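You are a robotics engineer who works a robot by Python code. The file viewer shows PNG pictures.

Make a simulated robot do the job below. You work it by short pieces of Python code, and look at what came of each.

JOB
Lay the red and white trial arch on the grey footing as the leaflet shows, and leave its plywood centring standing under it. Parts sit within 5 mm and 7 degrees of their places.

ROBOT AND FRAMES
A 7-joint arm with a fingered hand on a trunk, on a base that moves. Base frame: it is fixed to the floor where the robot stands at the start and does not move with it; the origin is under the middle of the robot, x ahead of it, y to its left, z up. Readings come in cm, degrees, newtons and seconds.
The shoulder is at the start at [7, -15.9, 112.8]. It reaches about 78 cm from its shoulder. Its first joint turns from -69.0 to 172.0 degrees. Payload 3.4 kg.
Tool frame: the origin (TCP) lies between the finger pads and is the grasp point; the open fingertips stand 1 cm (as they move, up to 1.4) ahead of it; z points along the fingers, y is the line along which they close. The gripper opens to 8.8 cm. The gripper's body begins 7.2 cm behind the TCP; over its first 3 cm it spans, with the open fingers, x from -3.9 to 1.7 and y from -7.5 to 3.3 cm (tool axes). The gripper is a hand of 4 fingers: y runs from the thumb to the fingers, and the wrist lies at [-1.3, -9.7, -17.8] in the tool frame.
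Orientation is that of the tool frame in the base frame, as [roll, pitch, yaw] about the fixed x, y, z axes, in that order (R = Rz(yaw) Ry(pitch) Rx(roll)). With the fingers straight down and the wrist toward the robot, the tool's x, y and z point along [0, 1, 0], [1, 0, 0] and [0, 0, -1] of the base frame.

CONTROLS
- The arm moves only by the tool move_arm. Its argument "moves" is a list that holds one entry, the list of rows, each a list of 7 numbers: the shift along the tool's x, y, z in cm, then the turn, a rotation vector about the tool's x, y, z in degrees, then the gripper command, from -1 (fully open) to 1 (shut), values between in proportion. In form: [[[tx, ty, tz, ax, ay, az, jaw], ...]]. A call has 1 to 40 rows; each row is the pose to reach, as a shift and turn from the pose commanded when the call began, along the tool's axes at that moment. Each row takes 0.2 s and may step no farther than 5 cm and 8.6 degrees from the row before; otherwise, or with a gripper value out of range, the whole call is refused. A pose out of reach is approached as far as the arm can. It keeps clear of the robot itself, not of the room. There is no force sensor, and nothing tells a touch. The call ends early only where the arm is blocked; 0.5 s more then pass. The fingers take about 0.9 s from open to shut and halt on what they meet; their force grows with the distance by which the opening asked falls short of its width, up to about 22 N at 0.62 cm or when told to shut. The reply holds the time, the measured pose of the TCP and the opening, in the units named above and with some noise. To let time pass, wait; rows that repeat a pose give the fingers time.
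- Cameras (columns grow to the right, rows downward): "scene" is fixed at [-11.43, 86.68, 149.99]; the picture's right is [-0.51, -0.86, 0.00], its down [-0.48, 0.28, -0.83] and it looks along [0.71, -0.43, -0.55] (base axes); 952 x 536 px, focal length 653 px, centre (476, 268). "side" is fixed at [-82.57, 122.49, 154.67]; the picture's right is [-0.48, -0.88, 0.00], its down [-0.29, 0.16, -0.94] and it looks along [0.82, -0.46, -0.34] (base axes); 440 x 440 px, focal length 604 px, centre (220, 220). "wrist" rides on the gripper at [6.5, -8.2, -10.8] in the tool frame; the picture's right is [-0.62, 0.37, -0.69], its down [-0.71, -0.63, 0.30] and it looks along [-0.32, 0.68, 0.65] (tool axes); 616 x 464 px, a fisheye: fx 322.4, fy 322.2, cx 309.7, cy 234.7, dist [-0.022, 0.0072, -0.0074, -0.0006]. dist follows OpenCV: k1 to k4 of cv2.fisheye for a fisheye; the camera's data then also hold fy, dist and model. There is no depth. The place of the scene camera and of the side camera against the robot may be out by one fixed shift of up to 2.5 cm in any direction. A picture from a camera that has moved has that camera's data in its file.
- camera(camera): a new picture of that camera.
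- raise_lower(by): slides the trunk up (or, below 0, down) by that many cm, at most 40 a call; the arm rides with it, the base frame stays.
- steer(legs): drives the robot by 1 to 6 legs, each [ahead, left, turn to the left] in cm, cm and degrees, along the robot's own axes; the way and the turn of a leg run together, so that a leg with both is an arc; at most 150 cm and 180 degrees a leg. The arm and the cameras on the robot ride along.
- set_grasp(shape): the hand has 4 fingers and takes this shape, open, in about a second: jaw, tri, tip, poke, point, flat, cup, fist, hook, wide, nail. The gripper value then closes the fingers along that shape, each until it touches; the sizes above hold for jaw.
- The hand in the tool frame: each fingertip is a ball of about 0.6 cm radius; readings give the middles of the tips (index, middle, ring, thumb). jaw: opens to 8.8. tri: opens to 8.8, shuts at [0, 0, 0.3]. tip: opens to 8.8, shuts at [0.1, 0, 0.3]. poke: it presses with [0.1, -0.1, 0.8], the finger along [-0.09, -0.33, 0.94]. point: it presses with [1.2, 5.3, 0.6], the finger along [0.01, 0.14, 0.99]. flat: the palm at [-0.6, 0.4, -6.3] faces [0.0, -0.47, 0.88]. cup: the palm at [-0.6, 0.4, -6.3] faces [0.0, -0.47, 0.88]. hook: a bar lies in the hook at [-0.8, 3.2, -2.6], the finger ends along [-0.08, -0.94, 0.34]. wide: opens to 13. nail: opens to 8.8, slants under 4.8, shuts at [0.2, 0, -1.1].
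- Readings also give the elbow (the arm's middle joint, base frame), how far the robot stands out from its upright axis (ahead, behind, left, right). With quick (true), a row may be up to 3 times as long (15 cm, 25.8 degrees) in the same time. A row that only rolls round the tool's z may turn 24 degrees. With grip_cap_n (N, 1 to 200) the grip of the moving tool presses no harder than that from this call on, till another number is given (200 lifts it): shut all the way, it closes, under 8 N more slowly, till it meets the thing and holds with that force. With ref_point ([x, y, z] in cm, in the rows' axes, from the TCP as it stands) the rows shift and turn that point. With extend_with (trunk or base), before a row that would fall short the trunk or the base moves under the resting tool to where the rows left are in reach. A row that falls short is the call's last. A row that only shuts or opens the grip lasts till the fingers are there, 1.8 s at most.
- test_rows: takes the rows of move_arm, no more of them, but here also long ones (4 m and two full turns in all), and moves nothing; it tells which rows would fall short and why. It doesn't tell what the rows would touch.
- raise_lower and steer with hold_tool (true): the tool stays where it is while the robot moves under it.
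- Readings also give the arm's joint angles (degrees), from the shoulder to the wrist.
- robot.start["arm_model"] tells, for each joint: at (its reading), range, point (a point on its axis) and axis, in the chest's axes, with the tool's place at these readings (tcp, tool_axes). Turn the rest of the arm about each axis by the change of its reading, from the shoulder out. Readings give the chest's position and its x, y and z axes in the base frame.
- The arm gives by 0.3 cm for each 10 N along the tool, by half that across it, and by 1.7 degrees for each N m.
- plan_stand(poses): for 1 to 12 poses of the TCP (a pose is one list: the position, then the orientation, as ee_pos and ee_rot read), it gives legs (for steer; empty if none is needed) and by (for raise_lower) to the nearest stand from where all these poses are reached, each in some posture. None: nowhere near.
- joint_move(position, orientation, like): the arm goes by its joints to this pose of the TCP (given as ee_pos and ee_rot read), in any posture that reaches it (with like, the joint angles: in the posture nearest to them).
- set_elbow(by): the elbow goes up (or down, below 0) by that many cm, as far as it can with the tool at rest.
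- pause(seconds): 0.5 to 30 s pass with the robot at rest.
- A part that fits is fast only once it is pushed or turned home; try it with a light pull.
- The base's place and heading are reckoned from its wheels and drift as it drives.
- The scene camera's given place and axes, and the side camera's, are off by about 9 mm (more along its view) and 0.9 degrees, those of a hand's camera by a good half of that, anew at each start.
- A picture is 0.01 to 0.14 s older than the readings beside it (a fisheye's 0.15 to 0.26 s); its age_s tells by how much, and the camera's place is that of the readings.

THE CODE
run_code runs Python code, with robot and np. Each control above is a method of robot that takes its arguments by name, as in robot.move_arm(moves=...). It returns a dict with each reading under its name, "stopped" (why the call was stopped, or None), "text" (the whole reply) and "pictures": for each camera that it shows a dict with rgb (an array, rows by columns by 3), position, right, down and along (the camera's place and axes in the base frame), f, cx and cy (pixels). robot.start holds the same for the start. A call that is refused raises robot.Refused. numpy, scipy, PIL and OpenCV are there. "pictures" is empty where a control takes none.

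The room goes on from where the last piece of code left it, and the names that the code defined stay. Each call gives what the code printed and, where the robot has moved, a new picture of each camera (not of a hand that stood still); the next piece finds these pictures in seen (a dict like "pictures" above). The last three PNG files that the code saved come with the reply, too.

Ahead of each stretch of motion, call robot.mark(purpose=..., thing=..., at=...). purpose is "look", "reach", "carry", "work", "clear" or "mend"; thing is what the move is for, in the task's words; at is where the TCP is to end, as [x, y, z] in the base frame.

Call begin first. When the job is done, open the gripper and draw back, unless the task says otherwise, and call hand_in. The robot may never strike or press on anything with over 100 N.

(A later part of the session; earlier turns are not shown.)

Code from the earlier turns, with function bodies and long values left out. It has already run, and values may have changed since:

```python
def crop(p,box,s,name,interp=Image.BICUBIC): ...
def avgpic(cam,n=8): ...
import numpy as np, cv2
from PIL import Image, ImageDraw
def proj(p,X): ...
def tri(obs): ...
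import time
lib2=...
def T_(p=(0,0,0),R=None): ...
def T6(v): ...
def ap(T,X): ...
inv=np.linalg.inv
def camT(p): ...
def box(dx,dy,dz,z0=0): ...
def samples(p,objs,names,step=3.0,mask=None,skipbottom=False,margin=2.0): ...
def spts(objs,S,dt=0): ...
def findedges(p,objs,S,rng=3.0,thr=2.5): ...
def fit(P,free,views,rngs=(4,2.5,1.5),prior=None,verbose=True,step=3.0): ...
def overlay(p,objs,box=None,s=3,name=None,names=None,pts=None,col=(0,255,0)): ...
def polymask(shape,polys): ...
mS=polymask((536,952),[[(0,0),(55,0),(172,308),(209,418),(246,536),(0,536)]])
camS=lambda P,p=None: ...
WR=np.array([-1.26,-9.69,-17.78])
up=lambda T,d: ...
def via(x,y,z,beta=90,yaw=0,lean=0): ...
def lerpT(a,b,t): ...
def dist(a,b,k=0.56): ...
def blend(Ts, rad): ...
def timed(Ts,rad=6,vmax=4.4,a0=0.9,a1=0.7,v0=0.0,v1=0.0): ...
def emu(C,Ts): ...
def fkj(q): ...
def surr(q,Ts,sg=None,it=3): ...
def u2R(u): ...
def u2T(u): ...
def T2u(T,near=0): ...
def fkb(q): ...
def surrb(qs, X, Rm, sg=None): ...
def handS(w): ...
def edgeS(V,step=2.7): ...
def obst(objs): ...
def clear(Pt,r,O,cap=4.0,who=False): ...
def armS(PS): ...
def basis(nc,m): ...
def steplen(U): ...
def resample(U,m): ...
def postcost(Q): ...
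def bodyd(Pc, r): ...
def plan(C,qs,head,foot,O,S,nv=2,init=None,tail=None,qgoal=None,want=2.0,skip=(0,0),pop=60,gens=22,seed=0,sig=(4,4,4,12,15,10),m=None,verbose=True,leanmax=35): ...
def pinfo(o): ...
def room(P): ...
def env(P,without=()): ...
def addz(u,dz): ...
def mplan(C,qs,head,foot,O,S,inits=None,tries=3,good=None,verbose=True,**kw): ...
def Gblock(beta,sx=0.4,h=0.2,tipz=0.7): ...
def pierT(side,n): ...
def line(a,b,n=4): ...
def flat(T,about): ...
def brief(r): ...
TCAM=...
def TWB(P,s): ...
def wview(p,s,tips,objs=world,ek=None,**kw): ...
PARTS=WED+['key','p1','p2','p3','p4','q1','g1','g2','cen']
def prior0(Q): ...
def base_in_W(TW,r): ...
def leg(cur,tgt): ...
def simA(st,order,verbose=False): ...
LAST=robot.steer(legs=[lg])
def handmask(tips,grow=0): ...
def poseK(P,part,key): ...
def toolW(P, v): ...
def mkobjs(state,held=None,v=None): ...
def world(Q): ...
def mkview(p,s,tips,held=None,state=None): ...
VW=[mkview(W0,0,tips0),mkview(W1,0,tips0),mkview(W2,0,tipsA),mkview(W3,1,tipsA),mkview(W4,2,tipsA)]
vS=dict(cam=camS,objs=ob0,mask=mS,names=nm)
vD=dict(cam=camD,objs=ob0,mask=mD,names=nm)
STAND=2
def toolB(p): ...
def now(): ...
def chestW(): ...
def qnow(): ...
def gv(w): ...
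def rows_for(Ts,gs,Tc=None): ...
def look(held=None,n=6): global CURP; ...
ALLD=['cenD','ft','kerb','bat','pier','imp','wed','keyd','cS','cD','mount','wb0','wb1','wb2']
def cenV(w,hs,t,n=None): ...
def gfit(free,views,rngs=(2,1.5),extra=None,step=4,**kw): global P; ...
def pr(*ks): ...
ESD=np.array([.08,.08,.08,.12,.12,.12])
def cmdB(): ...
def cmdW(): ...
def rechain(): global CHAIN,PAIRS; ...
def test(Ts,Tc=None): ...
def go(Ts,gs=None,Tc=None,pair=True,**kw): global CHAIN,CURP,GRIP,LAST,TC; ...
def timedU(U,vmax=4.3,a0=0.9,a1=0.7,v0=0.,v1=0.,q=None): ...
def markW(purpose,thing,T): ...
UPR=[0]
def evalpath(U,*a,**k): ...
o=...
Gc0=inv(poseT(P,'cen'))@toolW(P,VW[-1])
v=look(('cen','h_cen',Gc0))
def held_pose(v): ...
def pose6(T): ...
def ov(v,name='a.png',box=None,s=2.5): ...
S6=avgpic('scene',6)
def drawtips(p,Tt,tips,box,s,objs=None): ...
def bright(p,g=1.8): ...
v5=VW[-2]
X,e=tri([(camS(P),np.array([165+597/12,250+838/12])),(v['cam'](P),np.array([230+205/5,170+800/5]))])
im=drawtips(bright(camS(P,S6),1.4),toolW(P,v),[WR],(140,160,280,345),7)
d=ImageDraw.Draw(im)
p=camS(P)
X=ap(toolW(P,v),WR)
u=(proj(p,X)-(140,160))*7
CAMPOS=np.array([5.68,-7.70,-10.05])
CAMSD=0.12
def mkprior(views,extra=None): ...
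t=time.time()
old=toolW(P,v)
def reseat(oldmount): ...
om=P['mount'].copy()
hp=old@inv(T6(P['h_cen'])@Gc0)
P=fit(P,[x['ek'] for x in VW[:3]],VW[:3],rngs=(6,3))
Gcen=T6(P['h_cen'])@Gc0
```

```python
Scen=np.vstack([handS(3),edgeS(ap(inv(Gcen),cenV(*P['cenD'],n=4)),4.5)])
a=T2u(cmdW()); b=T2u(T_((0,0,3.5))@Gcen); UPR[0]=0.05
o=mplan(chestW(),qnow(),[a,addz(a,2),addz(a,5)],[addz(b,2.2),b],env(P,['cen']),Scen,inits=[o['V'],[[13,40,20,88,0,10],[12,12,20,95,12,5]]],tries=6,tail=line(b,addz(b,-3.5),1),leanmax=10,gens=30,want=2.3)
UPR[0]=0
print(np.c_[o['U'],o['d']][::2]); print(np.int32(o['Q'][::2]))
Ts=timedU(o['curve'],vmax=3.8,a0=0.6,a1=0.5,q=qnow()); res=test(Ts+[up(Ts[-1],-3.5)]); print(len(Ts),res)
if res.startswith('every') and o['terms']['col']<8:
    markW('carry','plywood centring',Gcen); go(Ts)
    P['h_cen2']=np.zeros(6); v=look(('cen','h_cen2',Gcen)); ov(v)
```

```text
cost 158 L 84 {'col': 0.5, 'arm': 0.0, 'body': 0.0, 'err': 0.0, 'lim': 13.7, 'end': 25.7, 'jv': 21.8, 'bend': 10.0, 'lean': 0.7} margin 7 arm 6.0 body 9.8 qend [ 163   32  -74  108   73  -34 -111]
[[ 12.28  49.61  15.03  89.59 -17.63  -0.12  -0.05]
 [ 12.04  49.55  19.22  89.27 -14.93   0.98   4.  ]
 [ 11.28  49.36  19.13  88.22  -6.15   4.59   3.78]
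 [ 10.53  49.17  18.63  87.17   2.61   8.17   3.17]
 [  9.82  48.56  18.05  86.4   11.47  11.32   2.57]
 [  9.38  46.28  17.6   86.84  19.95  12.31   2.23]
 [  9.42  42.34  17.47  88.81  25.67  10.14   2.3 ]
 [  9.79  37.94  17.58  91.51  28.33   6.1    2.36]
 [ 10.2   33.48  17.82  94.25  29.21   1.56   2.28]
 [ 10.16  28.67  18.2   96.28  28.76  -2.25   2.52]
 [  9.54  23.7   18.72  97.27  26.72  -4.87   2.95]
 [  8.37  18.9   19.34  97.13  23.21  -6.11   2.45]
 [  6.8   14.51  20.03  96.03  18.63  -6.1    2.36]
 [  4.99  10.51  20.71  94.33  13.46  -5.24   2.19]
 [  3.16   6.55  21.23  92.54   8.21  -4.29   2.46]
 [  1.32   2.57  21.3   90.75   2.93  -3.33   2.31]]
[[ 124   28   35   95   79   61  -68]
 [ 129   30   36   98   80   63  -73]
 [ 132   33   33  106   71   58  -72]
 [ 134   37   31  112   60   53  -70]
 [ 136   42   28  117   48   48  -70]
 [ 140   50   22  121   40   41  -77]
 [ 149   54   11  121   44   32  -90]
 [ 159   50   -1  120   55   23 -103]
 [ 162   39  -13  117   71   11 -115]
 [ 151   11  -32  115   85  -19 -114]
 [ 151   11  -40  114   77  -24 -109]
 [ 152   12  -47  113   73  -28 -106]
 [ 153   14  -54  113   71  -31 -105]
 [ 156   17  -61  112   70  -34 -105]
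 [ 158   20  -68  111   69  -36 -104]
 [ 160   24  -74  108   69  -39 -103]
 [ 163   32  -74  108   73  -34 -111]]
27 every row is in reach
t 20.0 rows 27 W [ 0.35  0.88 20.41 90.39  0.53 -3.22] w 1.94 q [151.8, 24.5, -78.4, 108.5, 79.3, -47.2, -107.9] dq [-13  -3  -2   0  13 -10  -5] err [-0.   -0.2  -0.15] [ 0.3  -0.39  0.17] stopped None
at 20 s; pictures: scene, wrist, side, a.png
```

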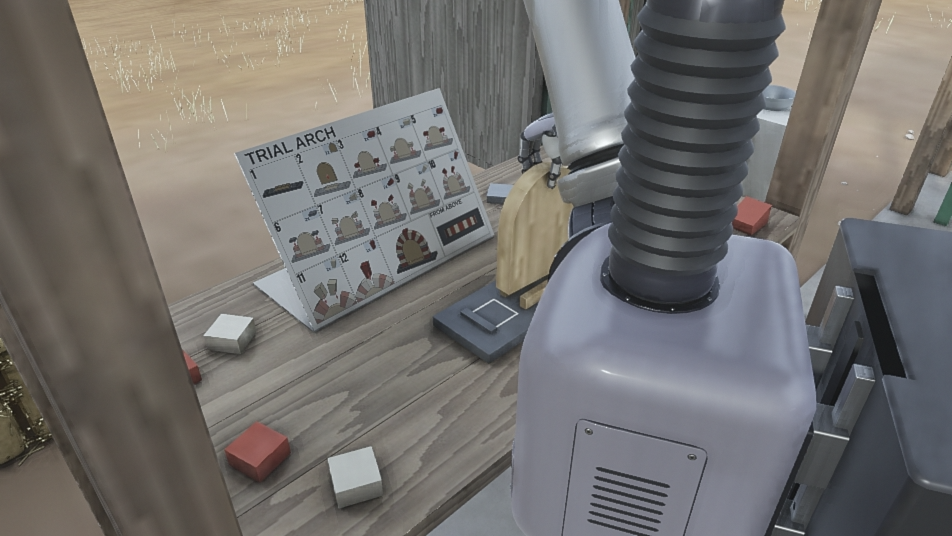

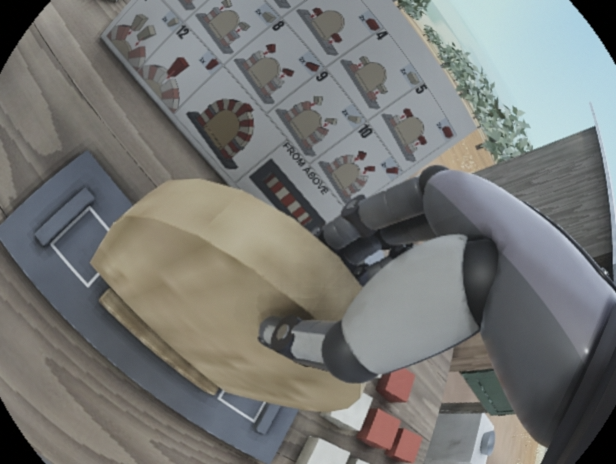

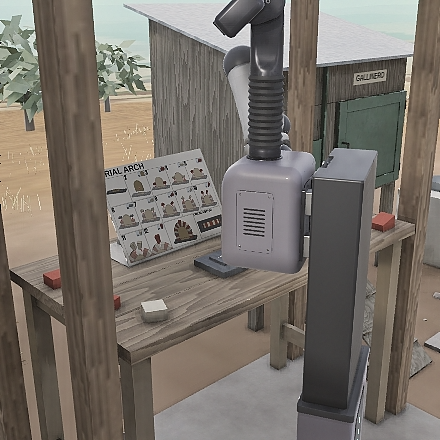

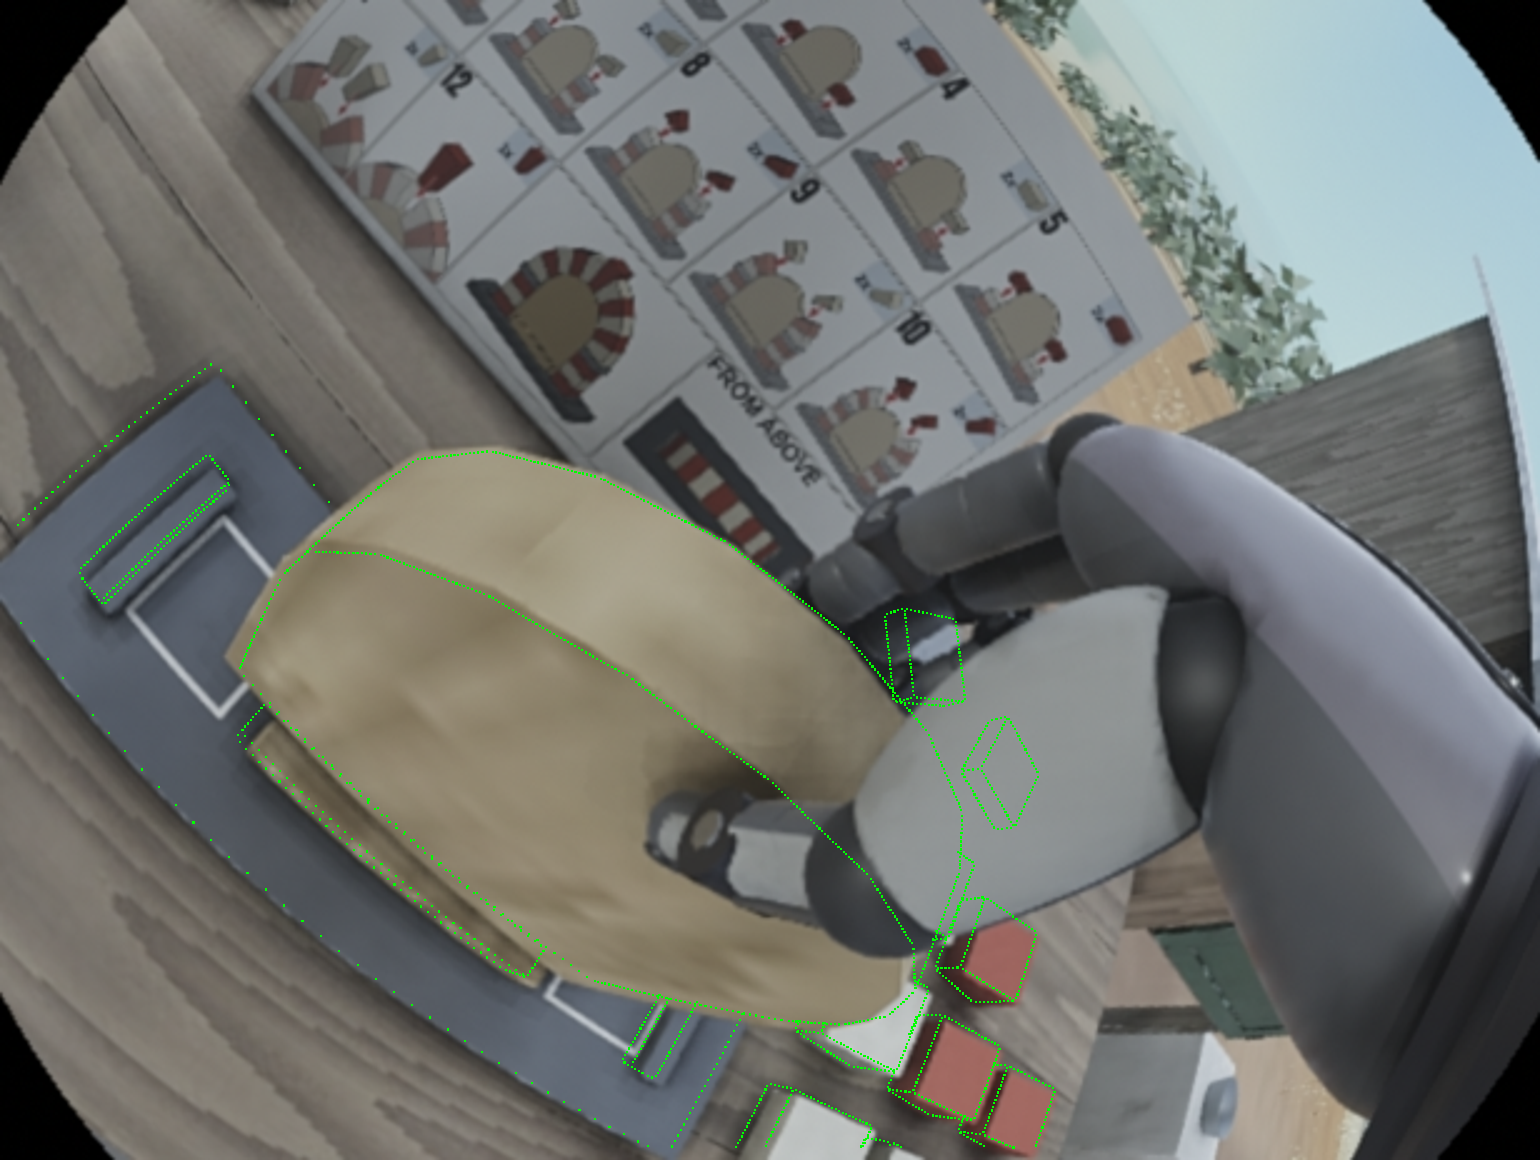

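```python
src=lib2
src=src.replace("            if bottom and skipbottom: continue","            if k.startswith('sq'):\n                if min(V[i,2],V[j,2])<V[:,2].max()-1e-4: continue\n                bottom=False\n            if bottom and skipbottom: continue")
src=src.replace("    pk=(g[:,1:-1]>=g[:,:-2])","    isq=np.array([x[0].startswith('sq') for x in S]); g[isq]=np.maximum(-gaussian_filter1d(pr[isq].mean(2),3.0,axis=1,order=2)*16,0) if isq.any() else g[isq]\n    pk=(g[:,1:-1]>=g[:,:-2])")
open('lib2.py','w').write(src); exec(src)
P['sq']=np.array([5.35,5.35,11.3])
def fixed(P):
    o={}; f=P['ft']; o['foot']=box(f[0],f[1],f[2],-f[2])
    b=P['bat']; o['batF']=box(b[0],b[1],b[2])+[b[3],0,0]; o['batN']=box(b[0],b[1],b[2])-[b[3],0,0]
    k=P['kerb']; o['kL']=box(k[0],k[1],k[2])+[0,k[3],0]; o['kR']=box(k[0],k[1],k[2])-[0,k[3],0]
    s=P['sq']; o['sqL']=box(s[0],s[1],0.02)+[0,s[2],0]; o['sqR']=box(s[0],s[1],0.02)-[0,s[2],0]
    return o
for x in VW+[vS]: x['names']=x['names']+['sqL','sqR']
S7=avgpic('scene',6)
mS7=mS|polymask((536,952),[[(512,536),(514,350),(545,280),(558,240),(566,205),(556,195),(544,190),(540,160),(518,172),(515,0),(952,0),(952,536)]])
vS7=dict(cam=lambda Q:camS(Q,S7),objs=v['objs'],mask=mS7,names=['cen','foot','kL','sqL','batN','q2','p3','q1','p4'])
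notheld=[n for n in v['names'] if n!='cen']
P=fit(P,[v['ek']],[dict(v,names=notheld)],rngs=(10,6,3,2)); P=fit(P,['h_cen2'],[dict(v,names=['cen'])],rngs=(10,6,3,2)); pr(v['ek'],'h_cen2')
t=time.time()
gfit(PARTS+ALLD+['sq','h_cen','h_cen2'],[vS,vD,vS7]+VW,rngs=(2.5,1.5),step=5)
pr('cenD','ft','kerb','bat','sq','pier','imp','wed','keyd','mount','wb2','w1','w4','r3',*[x['ek'] for x in VW]); print((TCAM@T6(P['mount']))[:3,3],time.time()-t)
print('centring in W',pose6(held_pose(v)),'tool in part',T2u(T6(P['h_cen2'])@Gcen))
ov(v); overlay(vS7['cam'](P),vS7['objs'](P),(420,140,600,370),6,'b.png',names=vS7['names']);
```

```text
fit [(483, 0.15)]
fit [(236, 0.18)]
e7 [-0.32 -0.5  -0.16  0.07  0.07  0.  ] +- [-0.32 -0.5  -0.16  0.07  0.07  0.  ]
h_cen2 [ 0.36 -0.6   0.15 -2.19 -1.13  1.34] +- [0.01 0.02 0.01 0.1  0.03 0.04]
fit [(757, 0.13), (270, 0.14), (271, 0.15), (672, 0.15), (622, 0.15), (352, 0.14), (391, 0.15), (238, 0.17), (328, 0.16), (340, 0.19), (472, 0.14)]
cenD [16.96 10.76  2.98] +- [0.04 0.03 0.01]
ft [12.99 37.94  1.84] +- [0.03 0.07 0.02]
kerb [ 6.94  1.47  0.8  14.83] +- [0.04 0.01 0.02 0.03]
bat [ 1.41 13.91  2.2   2.28] +- [0.01 0.05 0.01 0.01]
sq [ 5.35  5.23 11.25] +- [0.02 0.03 0.02]
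pier [5.49 5.47 2.86] +- [0.02 0.02 0.02]
imp [6.03 5.97 1.72] +- [0.05 0.05 0.04]
wed [5.45 2.28 5.51] +- [0.02 0.02 0.01]
keyd [7.21 2.25 5.44] +- [0.04 0.05 0.04]
mount [ 0.06  0.37  1.01 -0.33 -0.05  0.37] +- [0.11 0.1  0.11 0.09 0.06 0.09]
wb2 [-68.84 -13.02 -83.93 -14.27] +- [0.14 0.19 0.14 0.11]
w1 [ 15.02 -26.88   0.02] +- [0.04 0.06 0.59]
w4 [-12.04 -26.86  -0.19] +- [0.03 0.05 0.45]
r3 [  5.98 -45.84  -0.01] +- [0.03 0.09 0.58]
e0 [-0.   -0.   -0.05 -0.05 -0.02 -0.01] +- [0.06 0.06 0.05 0.07 0.06 0.06]
e1 [-0.01 -0.02 -0.08  0.04 -0.08  0.07] +- [0.06 0.06 0.06 0.07 0.06 0.07]
e2 [-0.02 -0.04  0.13 -0.    0.    0.  ] +- [0.06 0.07 0.07 0.08 0.09 0.08]
e3 [ 0.   -0.    0.    0.05 -0.06  0.08] +- [0.08 0.08 0.08 0.1  0.07 0.09]
e4 [ 0.15  0.15  0.11 -0.01 -0.11  0.07] +- [0.05 0.05 0.05 0.06 0.06 0.06]
e5 [-0.03 -0.1  -0.13 -0.01  0.11 -0.09] +- [0.05 0.05 0.05 0.06 0.06 0.06]
e6 [-0.1   0.01  0.04 -0.06  0.07 -0.08] +- [0.05 0.05 0.05 0.07 0.07 0.06]
e7 [-0.03 -0.05 -0.03  0.02  0.08 -0.02] +- [0.07 0.07 0.06 0.07 0.07 0.06]
[  5.8   -7.69 -10.05] 85.01809597015381
centring in W [-0.48  1.14  3.57  1.87  1.34 -1.56] tool in part [ 0.39  0.93 17.17 92.35  2.   -1.86]
at 20 s; pictures: a.png, b.png
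```

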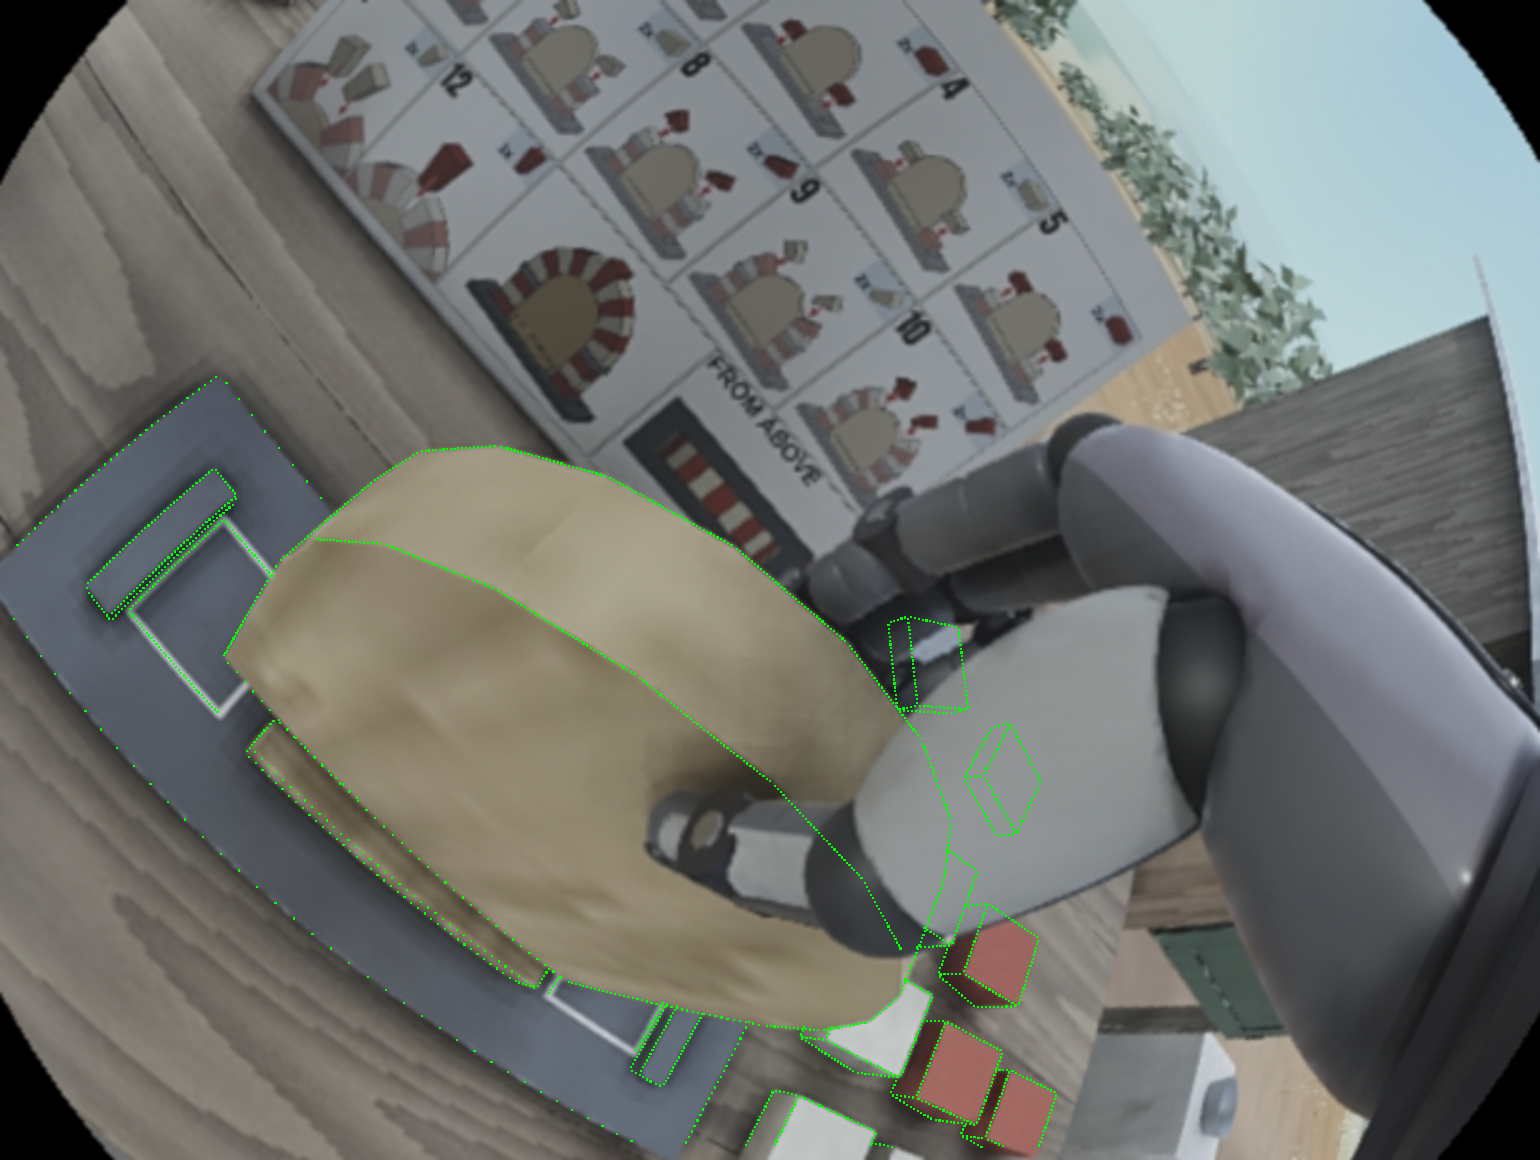

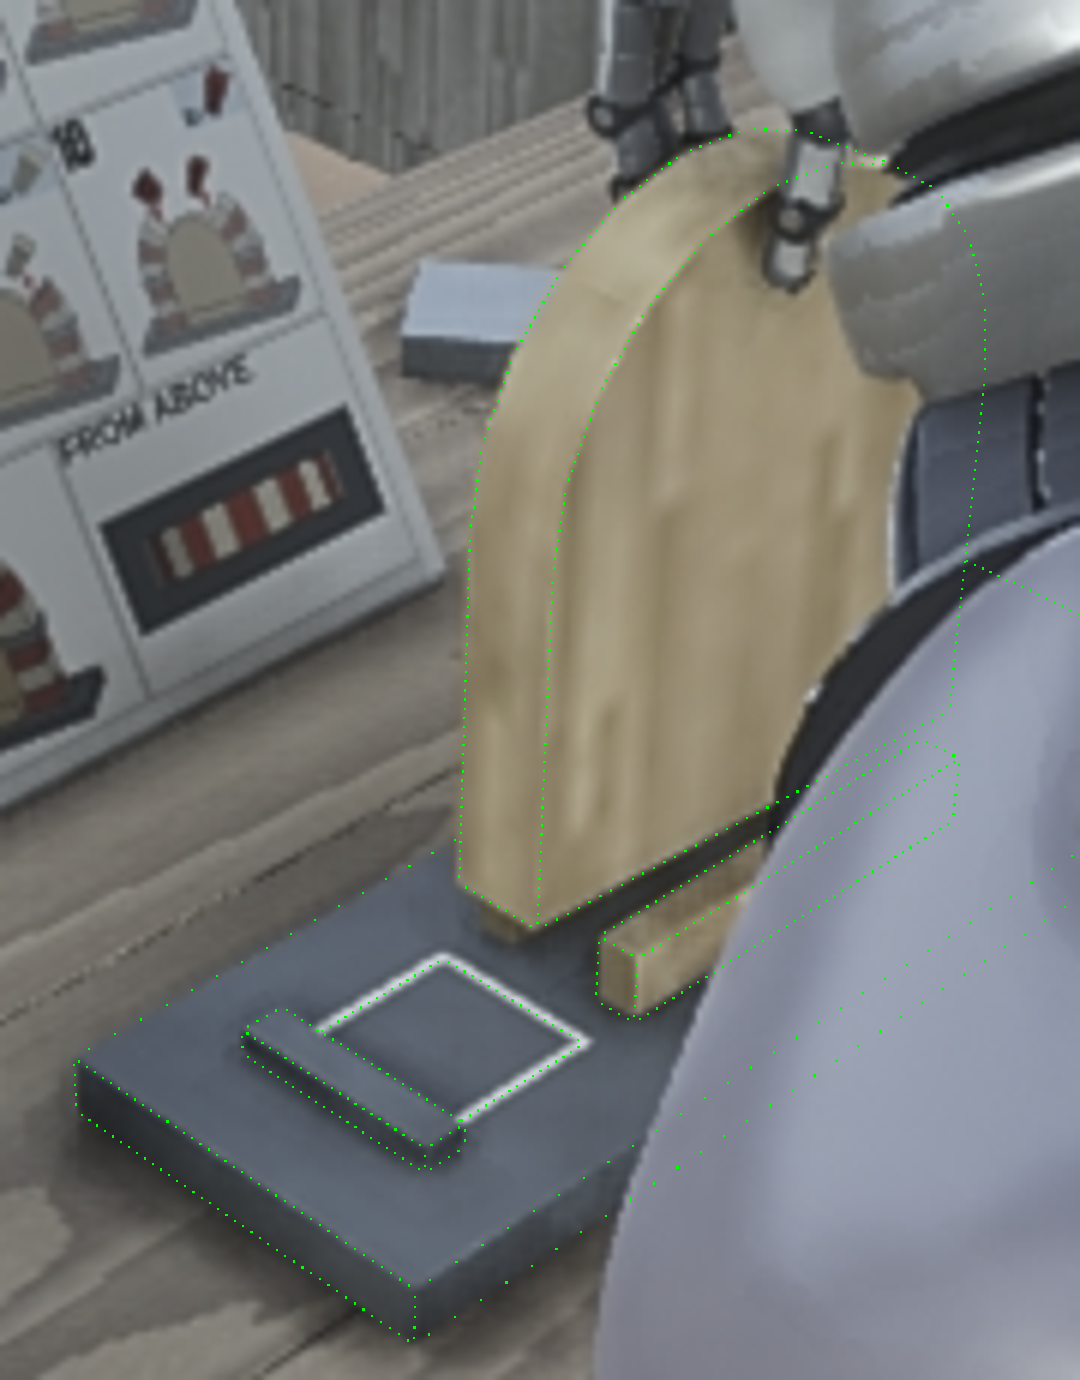

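```python
Gcen=T6(P['h_cen2'])@Gcen; Tn=toolW(P,v); Tg=T_((0,0,2.55))@Gcen
Ts=[lerpT(Tn,Tg,t) for t in (0.3,0.75,1.0)]
go(Ts,Tc=Tn)
P['h_cen3']=np.zeros(6); v=look(('cen','h_cen3',Gcen))
S8=avgpic('scene',6); vS8=dict(vS7,cam=lambda Q:camS(Q,S8),objs=v['objs'])
gfit(['h_cen3'],[v,vS8],rngs=(5,3,2,1.5),step=2.5); pr(v['ek'],'h_cen3'); print('centring in W',pose6(held_pose(v)))
Q=fit(P,['h_cen3',v['ek']],[v],rngs=(1.5,),prior=mkprior([v]),step=2.5); print('wrist only',pose6(toolW(Q,v)@inv(T6(Q['h_cen3'])@Gcen)))
ov(v,box=(0,140,400,464),s=3.5); overlay(vS8['cam'](P),vS8['objs'](P),(440,220,580,350),9,'b.png',names=vS8['names']);
```

```text
t 21.2 rows 3 W [ 0.49  0.85 19.67 92.33  2.23 -1.56] w 1.92 q [153.5, 26.7, -77.8, 108.9, 82.0, -45.0, -114.6] dq [0 0 0 0 0 0 0] err [-0.09  0.1   0.05] [-0.31  0.01 -0.21] stopped None
fit [(898, 0.15), (539, 0.18)]
e8 [-0.09 -0.1  -0.04 -0.24 -0.37 -0.17] +- [0.02 0.02 0.01 0.03 0.03 0.02]
h_cen3 [-0.13  0.03  0.01  0.19  0.5   0.4 ] +- [0.01 0.02 0.01 0.11 0.04 0.04]
centring in W [ 0.11  0.04  2.42 -0.15 -0.34 -0.13]
fit [(898, 0.14)]
wrist only [ 0.09  0.01  2.43 -0.21 -0.41 -0.07]
at 21 s; pictures: scene, wrist, side, a.png, b.png
```

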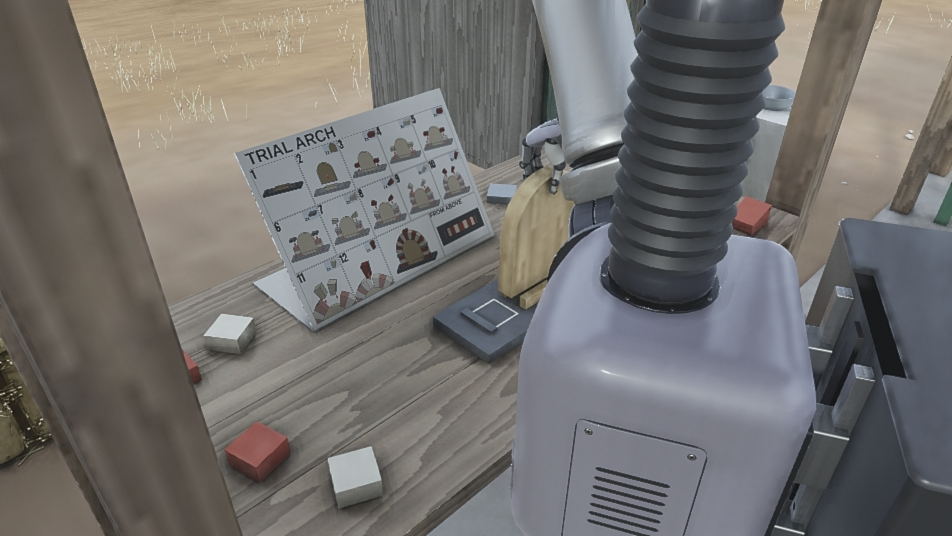

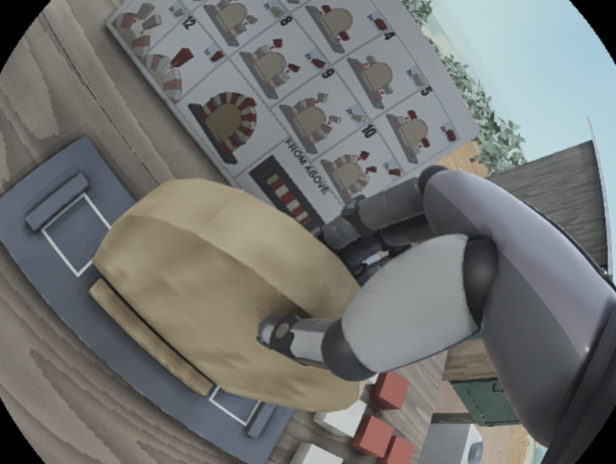

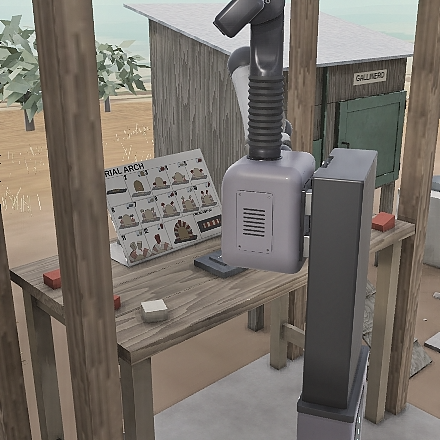

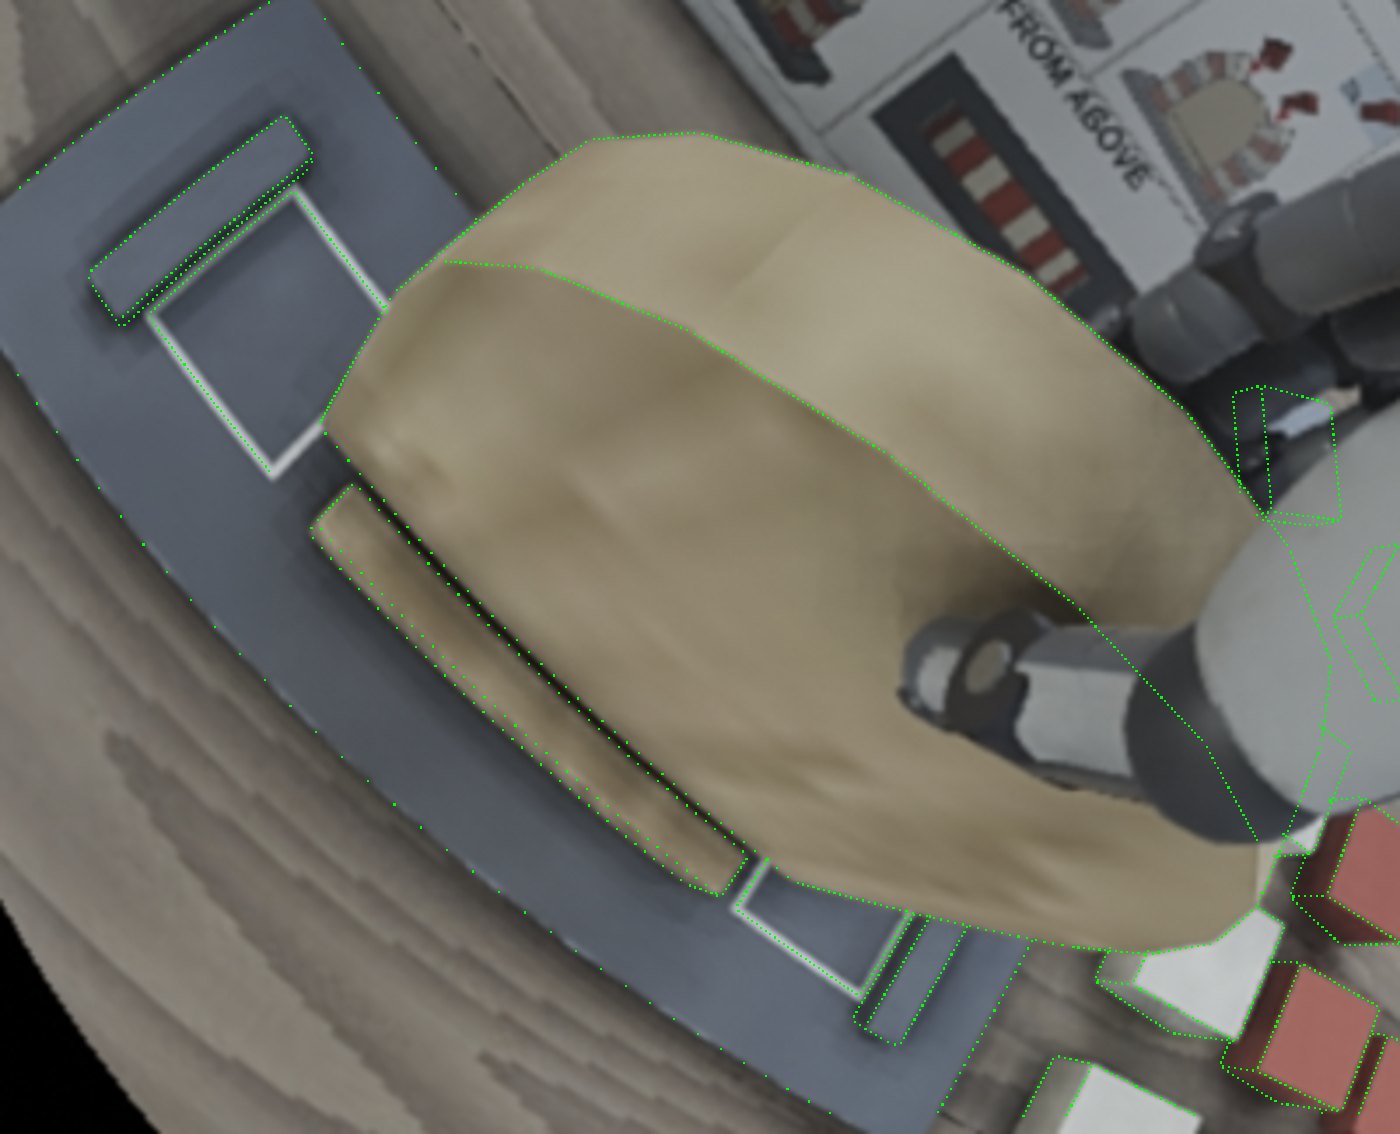

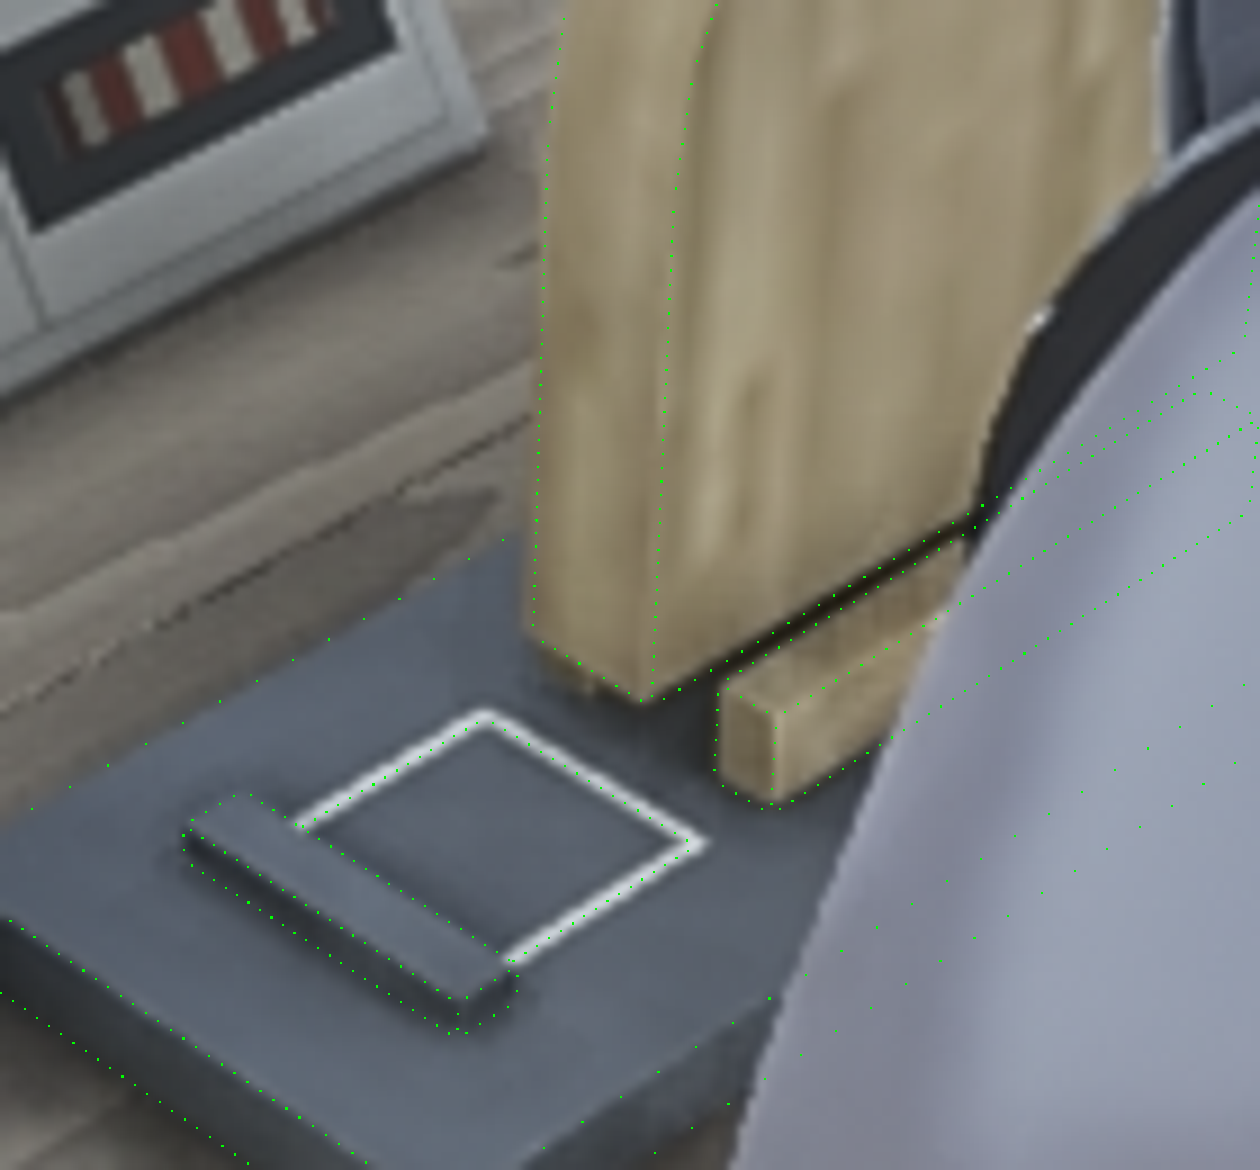

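```python
def resid(v,rng=2.5,names=None):
    p=v['cam'](P); ob=v['objs'](P); S=samples(p,ob,names or v['names'],mask=v.get('mask'),step=2); S,q,nr,w=findedges(p,ob,S,rng); X=spts(ob,S); r=((q-proj(p,X))*nr).sum(1); out={}
    for s,ri,n,x in zip(S,r,nr,X): out.setdefault(s[:3],[]).append(np.r_[ri*n,x])
    for k,a in out.items():
        if len(a)>=4: a=np.array(a); print(k,len(a),'shift px',np.median(a[:,:2],0),'at',a[:,2:].mean(0))
resid(vS8,names=['cen','batN','sqL','kL'])
Q=fit(P,['h_cen3'],[dict(vS8,names=['cen'])],rngs=(2,1.5),prior=lambda Q:(Q['h_cen3']-P['h_cen3'])*0.5/np.array([.2,.2,.2,.5,.5,.5]),step=2); print('scene only',pose6(toolW(Q,v)@inv(T6(Q['h_cen3'])@Gcen)))
resid(v,names=['cen','batN','sqL','sqR'])
```

```text
('cen', 0, 1) 19 shift px [-0.27 -0.44] at [-1.37  4.22  2.4 ]
('cen', 1, 2) 25 shift px [-0.96 -0.04] at [-1.39  8.53  7.78]
('cen', 15, 16) 27 shift px [-0.74 -0.02] at [1.59 8.53 7.78]
('cen', 1, 15) 7 shift px [-0.14  0.23] at [0.13 8.52 2.4 ]
('cen', 2, 3) 6 shift px [0.22 0.03] at [-1.43  8.38 14.34]
('cen', 16, 17) 6 shift px [-0.38 -0.05] at [ 1.55  8.37 14.36]
('cen', 3, 4) 7 shift px [-0.22 -0.08] at [-1.44  7.71 16.64]
('cen', 17, 18) 7 shift px [-0.11 -0.04] at [ 1.53  7.71 16.65]
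('cen', 4, 5) 7 shift px [0.07 0.04] at [-1.46  6.43 18.65]
('cen', 18, 19) 7 shift px [-0.16 -0.09] at [ 1.52  6.42 18.67]
('cen', 5, 6) 7 shift px [0.01 0.  ] at [-1.47  4.62 20.22]
('cen', 19, 20) 7 shift px [-0.15 -0.12] at [ 1.5   4.62 20.24]
('cen', 20, 21) 6 shift px [-0.08 -0.1 ] at [ 1.49  2.45 21.23]
('batN', 0, 1) 4 shift px [-0.37 -0.58] at [-2.98  5.62  0.  ]
('batN', 2, 3) 7 shift px [-0.53 -0.85] at [-2.98  4.94  2.2 ]
('batN', 6, 7) 13 shift px [0.03 0.04] at [-1.57  3.59  2.2 ]
('sqL', 2, 3) 11 shift px [-0.14 -0.22] at [-2.67 11.25  0.02]
('sqL', 6, 7) 11 shift px [-0.16 -0.27] at [ 2.67 11.25  0.02]
('sqL', 3, 7) 11 shift px [ 0.22 -0.36] at [0.   8.64 0.02]
('kL', 1, 5) 16 shift px [-0.69  1.06] at [ 0.   15.57  0.  ]
('kL', 2, 6) 16 shift px [ 0.04 -0.07] at [-0.   15.57  0.8 ]
('kL', 3, 7) 16 shift px [-0.09  0.15] at [ 0.   14.09  0.8 ]
fit [(143, 0.15)]
scene only [ 0.21  0.21  2.46  0.3  -0.83 -0.13]
('cen', 0, 1) 40 shift px [-0.09  0.09] at [-1.38  0.04  2.41]
('cen', 1, 2) 21 shift px [0.13 0.07] at [-1.39  8.53  7.77]
('cen', 16, 17) 10 shift px [-0.03 -0.04] at [ 1.55  8.37 14.36]
('cen', 2, 16) 24 shift px [-0.07 -0.08] at [ 0.07  8.54 13.16]
('cen', 3, 4) 13 shift px [-0.03  0.36] at [-1.44  7.71 16.64]
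('cen', 17, 18) 15 shift px [0.02 0.34] at [ 1.53  7.71 16.65]
('cen', 4, 5) 23 shift px [ 0.01 -0.02] at [-1.46  6.43 18.65]
('cen', 18, 19) 22 shift px [ 0.02 -0.06] at [ 1.52  6.42 18.67]
('cen', 5, 6) 32 shift px [ 0.01 -0.01] at [-1.47  4.62 20.22]
('cen', 19, 20) 28 shift px [ 0.01 -0.02] at [ 1.5   4.62 20.24]
('cen', 6, 7) 34 shift px [-0.04  0.05] at [-1.48  2.45 21.22]
('cen', 20, 21) 9 shift px [-0.02  0.02] at [ 1.5   3.23 21.  ]
('cen', 10, 11) 7 shift px [-0.13 -0.16] at [-1.49 -6.26 18.68]
('cen', 11, 12) 8 shift px [-0.03 -0.15] at [-1.48 -7.56 16.68]
('cen', 12, 13) 10 shift px [-0.02  0.17] at [-1.47 -8.24 14.39]
('cen', 13, 0) 39 shift px [-0.01  0.03] at [-1.43 -8.43  7.81]
('batN', 0, 1) 40 shift px [ 0.13 -0.13] at [-2.98 -0.    0.  ]
('batN', 2, 3) 32 shift px [-0.05  0.06] at [-2.98 -0.05  2.2 ]
('batN', 6, 7) 40 shift px [-0.13  0.13] at [-1.57  0.    2.2 ]
('batN', 2, 6) 6 shift px [-0.5  -0.47] at [-2.28  6.96  2.2 ]
('batN', 3, 7) 5 shift px [-0.05 -0.03] at [-2.28 -6.96  2.2 ]
('sqL', 2, 3) 26 shift px [ 0.12 -0.1 ] at [-2.67 11.25  0.02]
('sqL', 6, 7) 20 shift px [ 0.24 -0.19] at [ 2.67 11.66  0.02]
('sqL', 2, 6) 25 shift px [0. 0.] at [ 0.   13.87  0.02]
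('sqR', 2, 3) 19 shift px [ 0.03 -0.05] at [ -2.67 -11.25   0.02]
('sqR', 2, 6) 7 shift px [0.03 0.02] at [-1.67 -8.64  0.02]
('sqR', 3, 7) 13 shift px [0.24 0.15] at [ -0.85 -13.87   0.02]
at 21 s; pictures: none, as the robot has not moved
```

```python
Gcen=T6(P['h_cen3'])@Gcen; Tn=toolW(P,v); sh=np.array([-0.03,-0.04,0])
Ts=[T_(sh+[0,0,z])@Gcen for z in (2.45,2.4,2.15,1.8,1.4,1.2)]
go(Ts,Tc=Tn,pair=False)
P['h_cen4']=np.zeros(6); v=look(('cen','h_cen4',Gcen))
S8=avgpic('scene',6); vS8=dict(vS7,cam=lambda Q,p=S8:camS(Q,p),objs=v['objs'])
ESD=np.array([.1,.1,.1,.2,.2,.2])
gfit(['h_cen4'],[v,vS8],rngs=(5,3,2,1.5),step=2.5); pr(v['ek'],'h_cen4'); print('centring in W',pose6(held_pose(v)))
ov(v,box=(0,140,400,464),s=3.5); overlay(vS8['cam'](P),vS8['objs'](P),(440,220,580,350),9,'b.png',names=vS8['names']);
```

```text
t 22.8 rows 6 W [ 0.52  0.78 18.62 91.92  2.2  -2.05] w 1.92 q [153.4, 28.7, -77.0, 108.4, 82.5, -44.2, -115.6] dq [0 0 0 0 0 0 0] err [-0.11  0.14 -0.25] [-0.29  0.23  0.22] stopped None
fit [(887, 0.14), (526, 0.15)]
e9 [-0.24  0.08 -0.01 -0.03 -0.04 -0.05] +- [0.02 0.02 0.01 0.03 0.03 0.02]
h_cen4 [ 0.03 -0.08  0.01 -0.28 -0.09 -0.  ] +- [0.01 0.02 0.01 0.1  0.04 0.04]
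centring in W [-0.01  0.11  1.24  0.5  -0.13 -0.2 ]
at 23 s; pictures: scene, wrist, side, a.png, b.png
```

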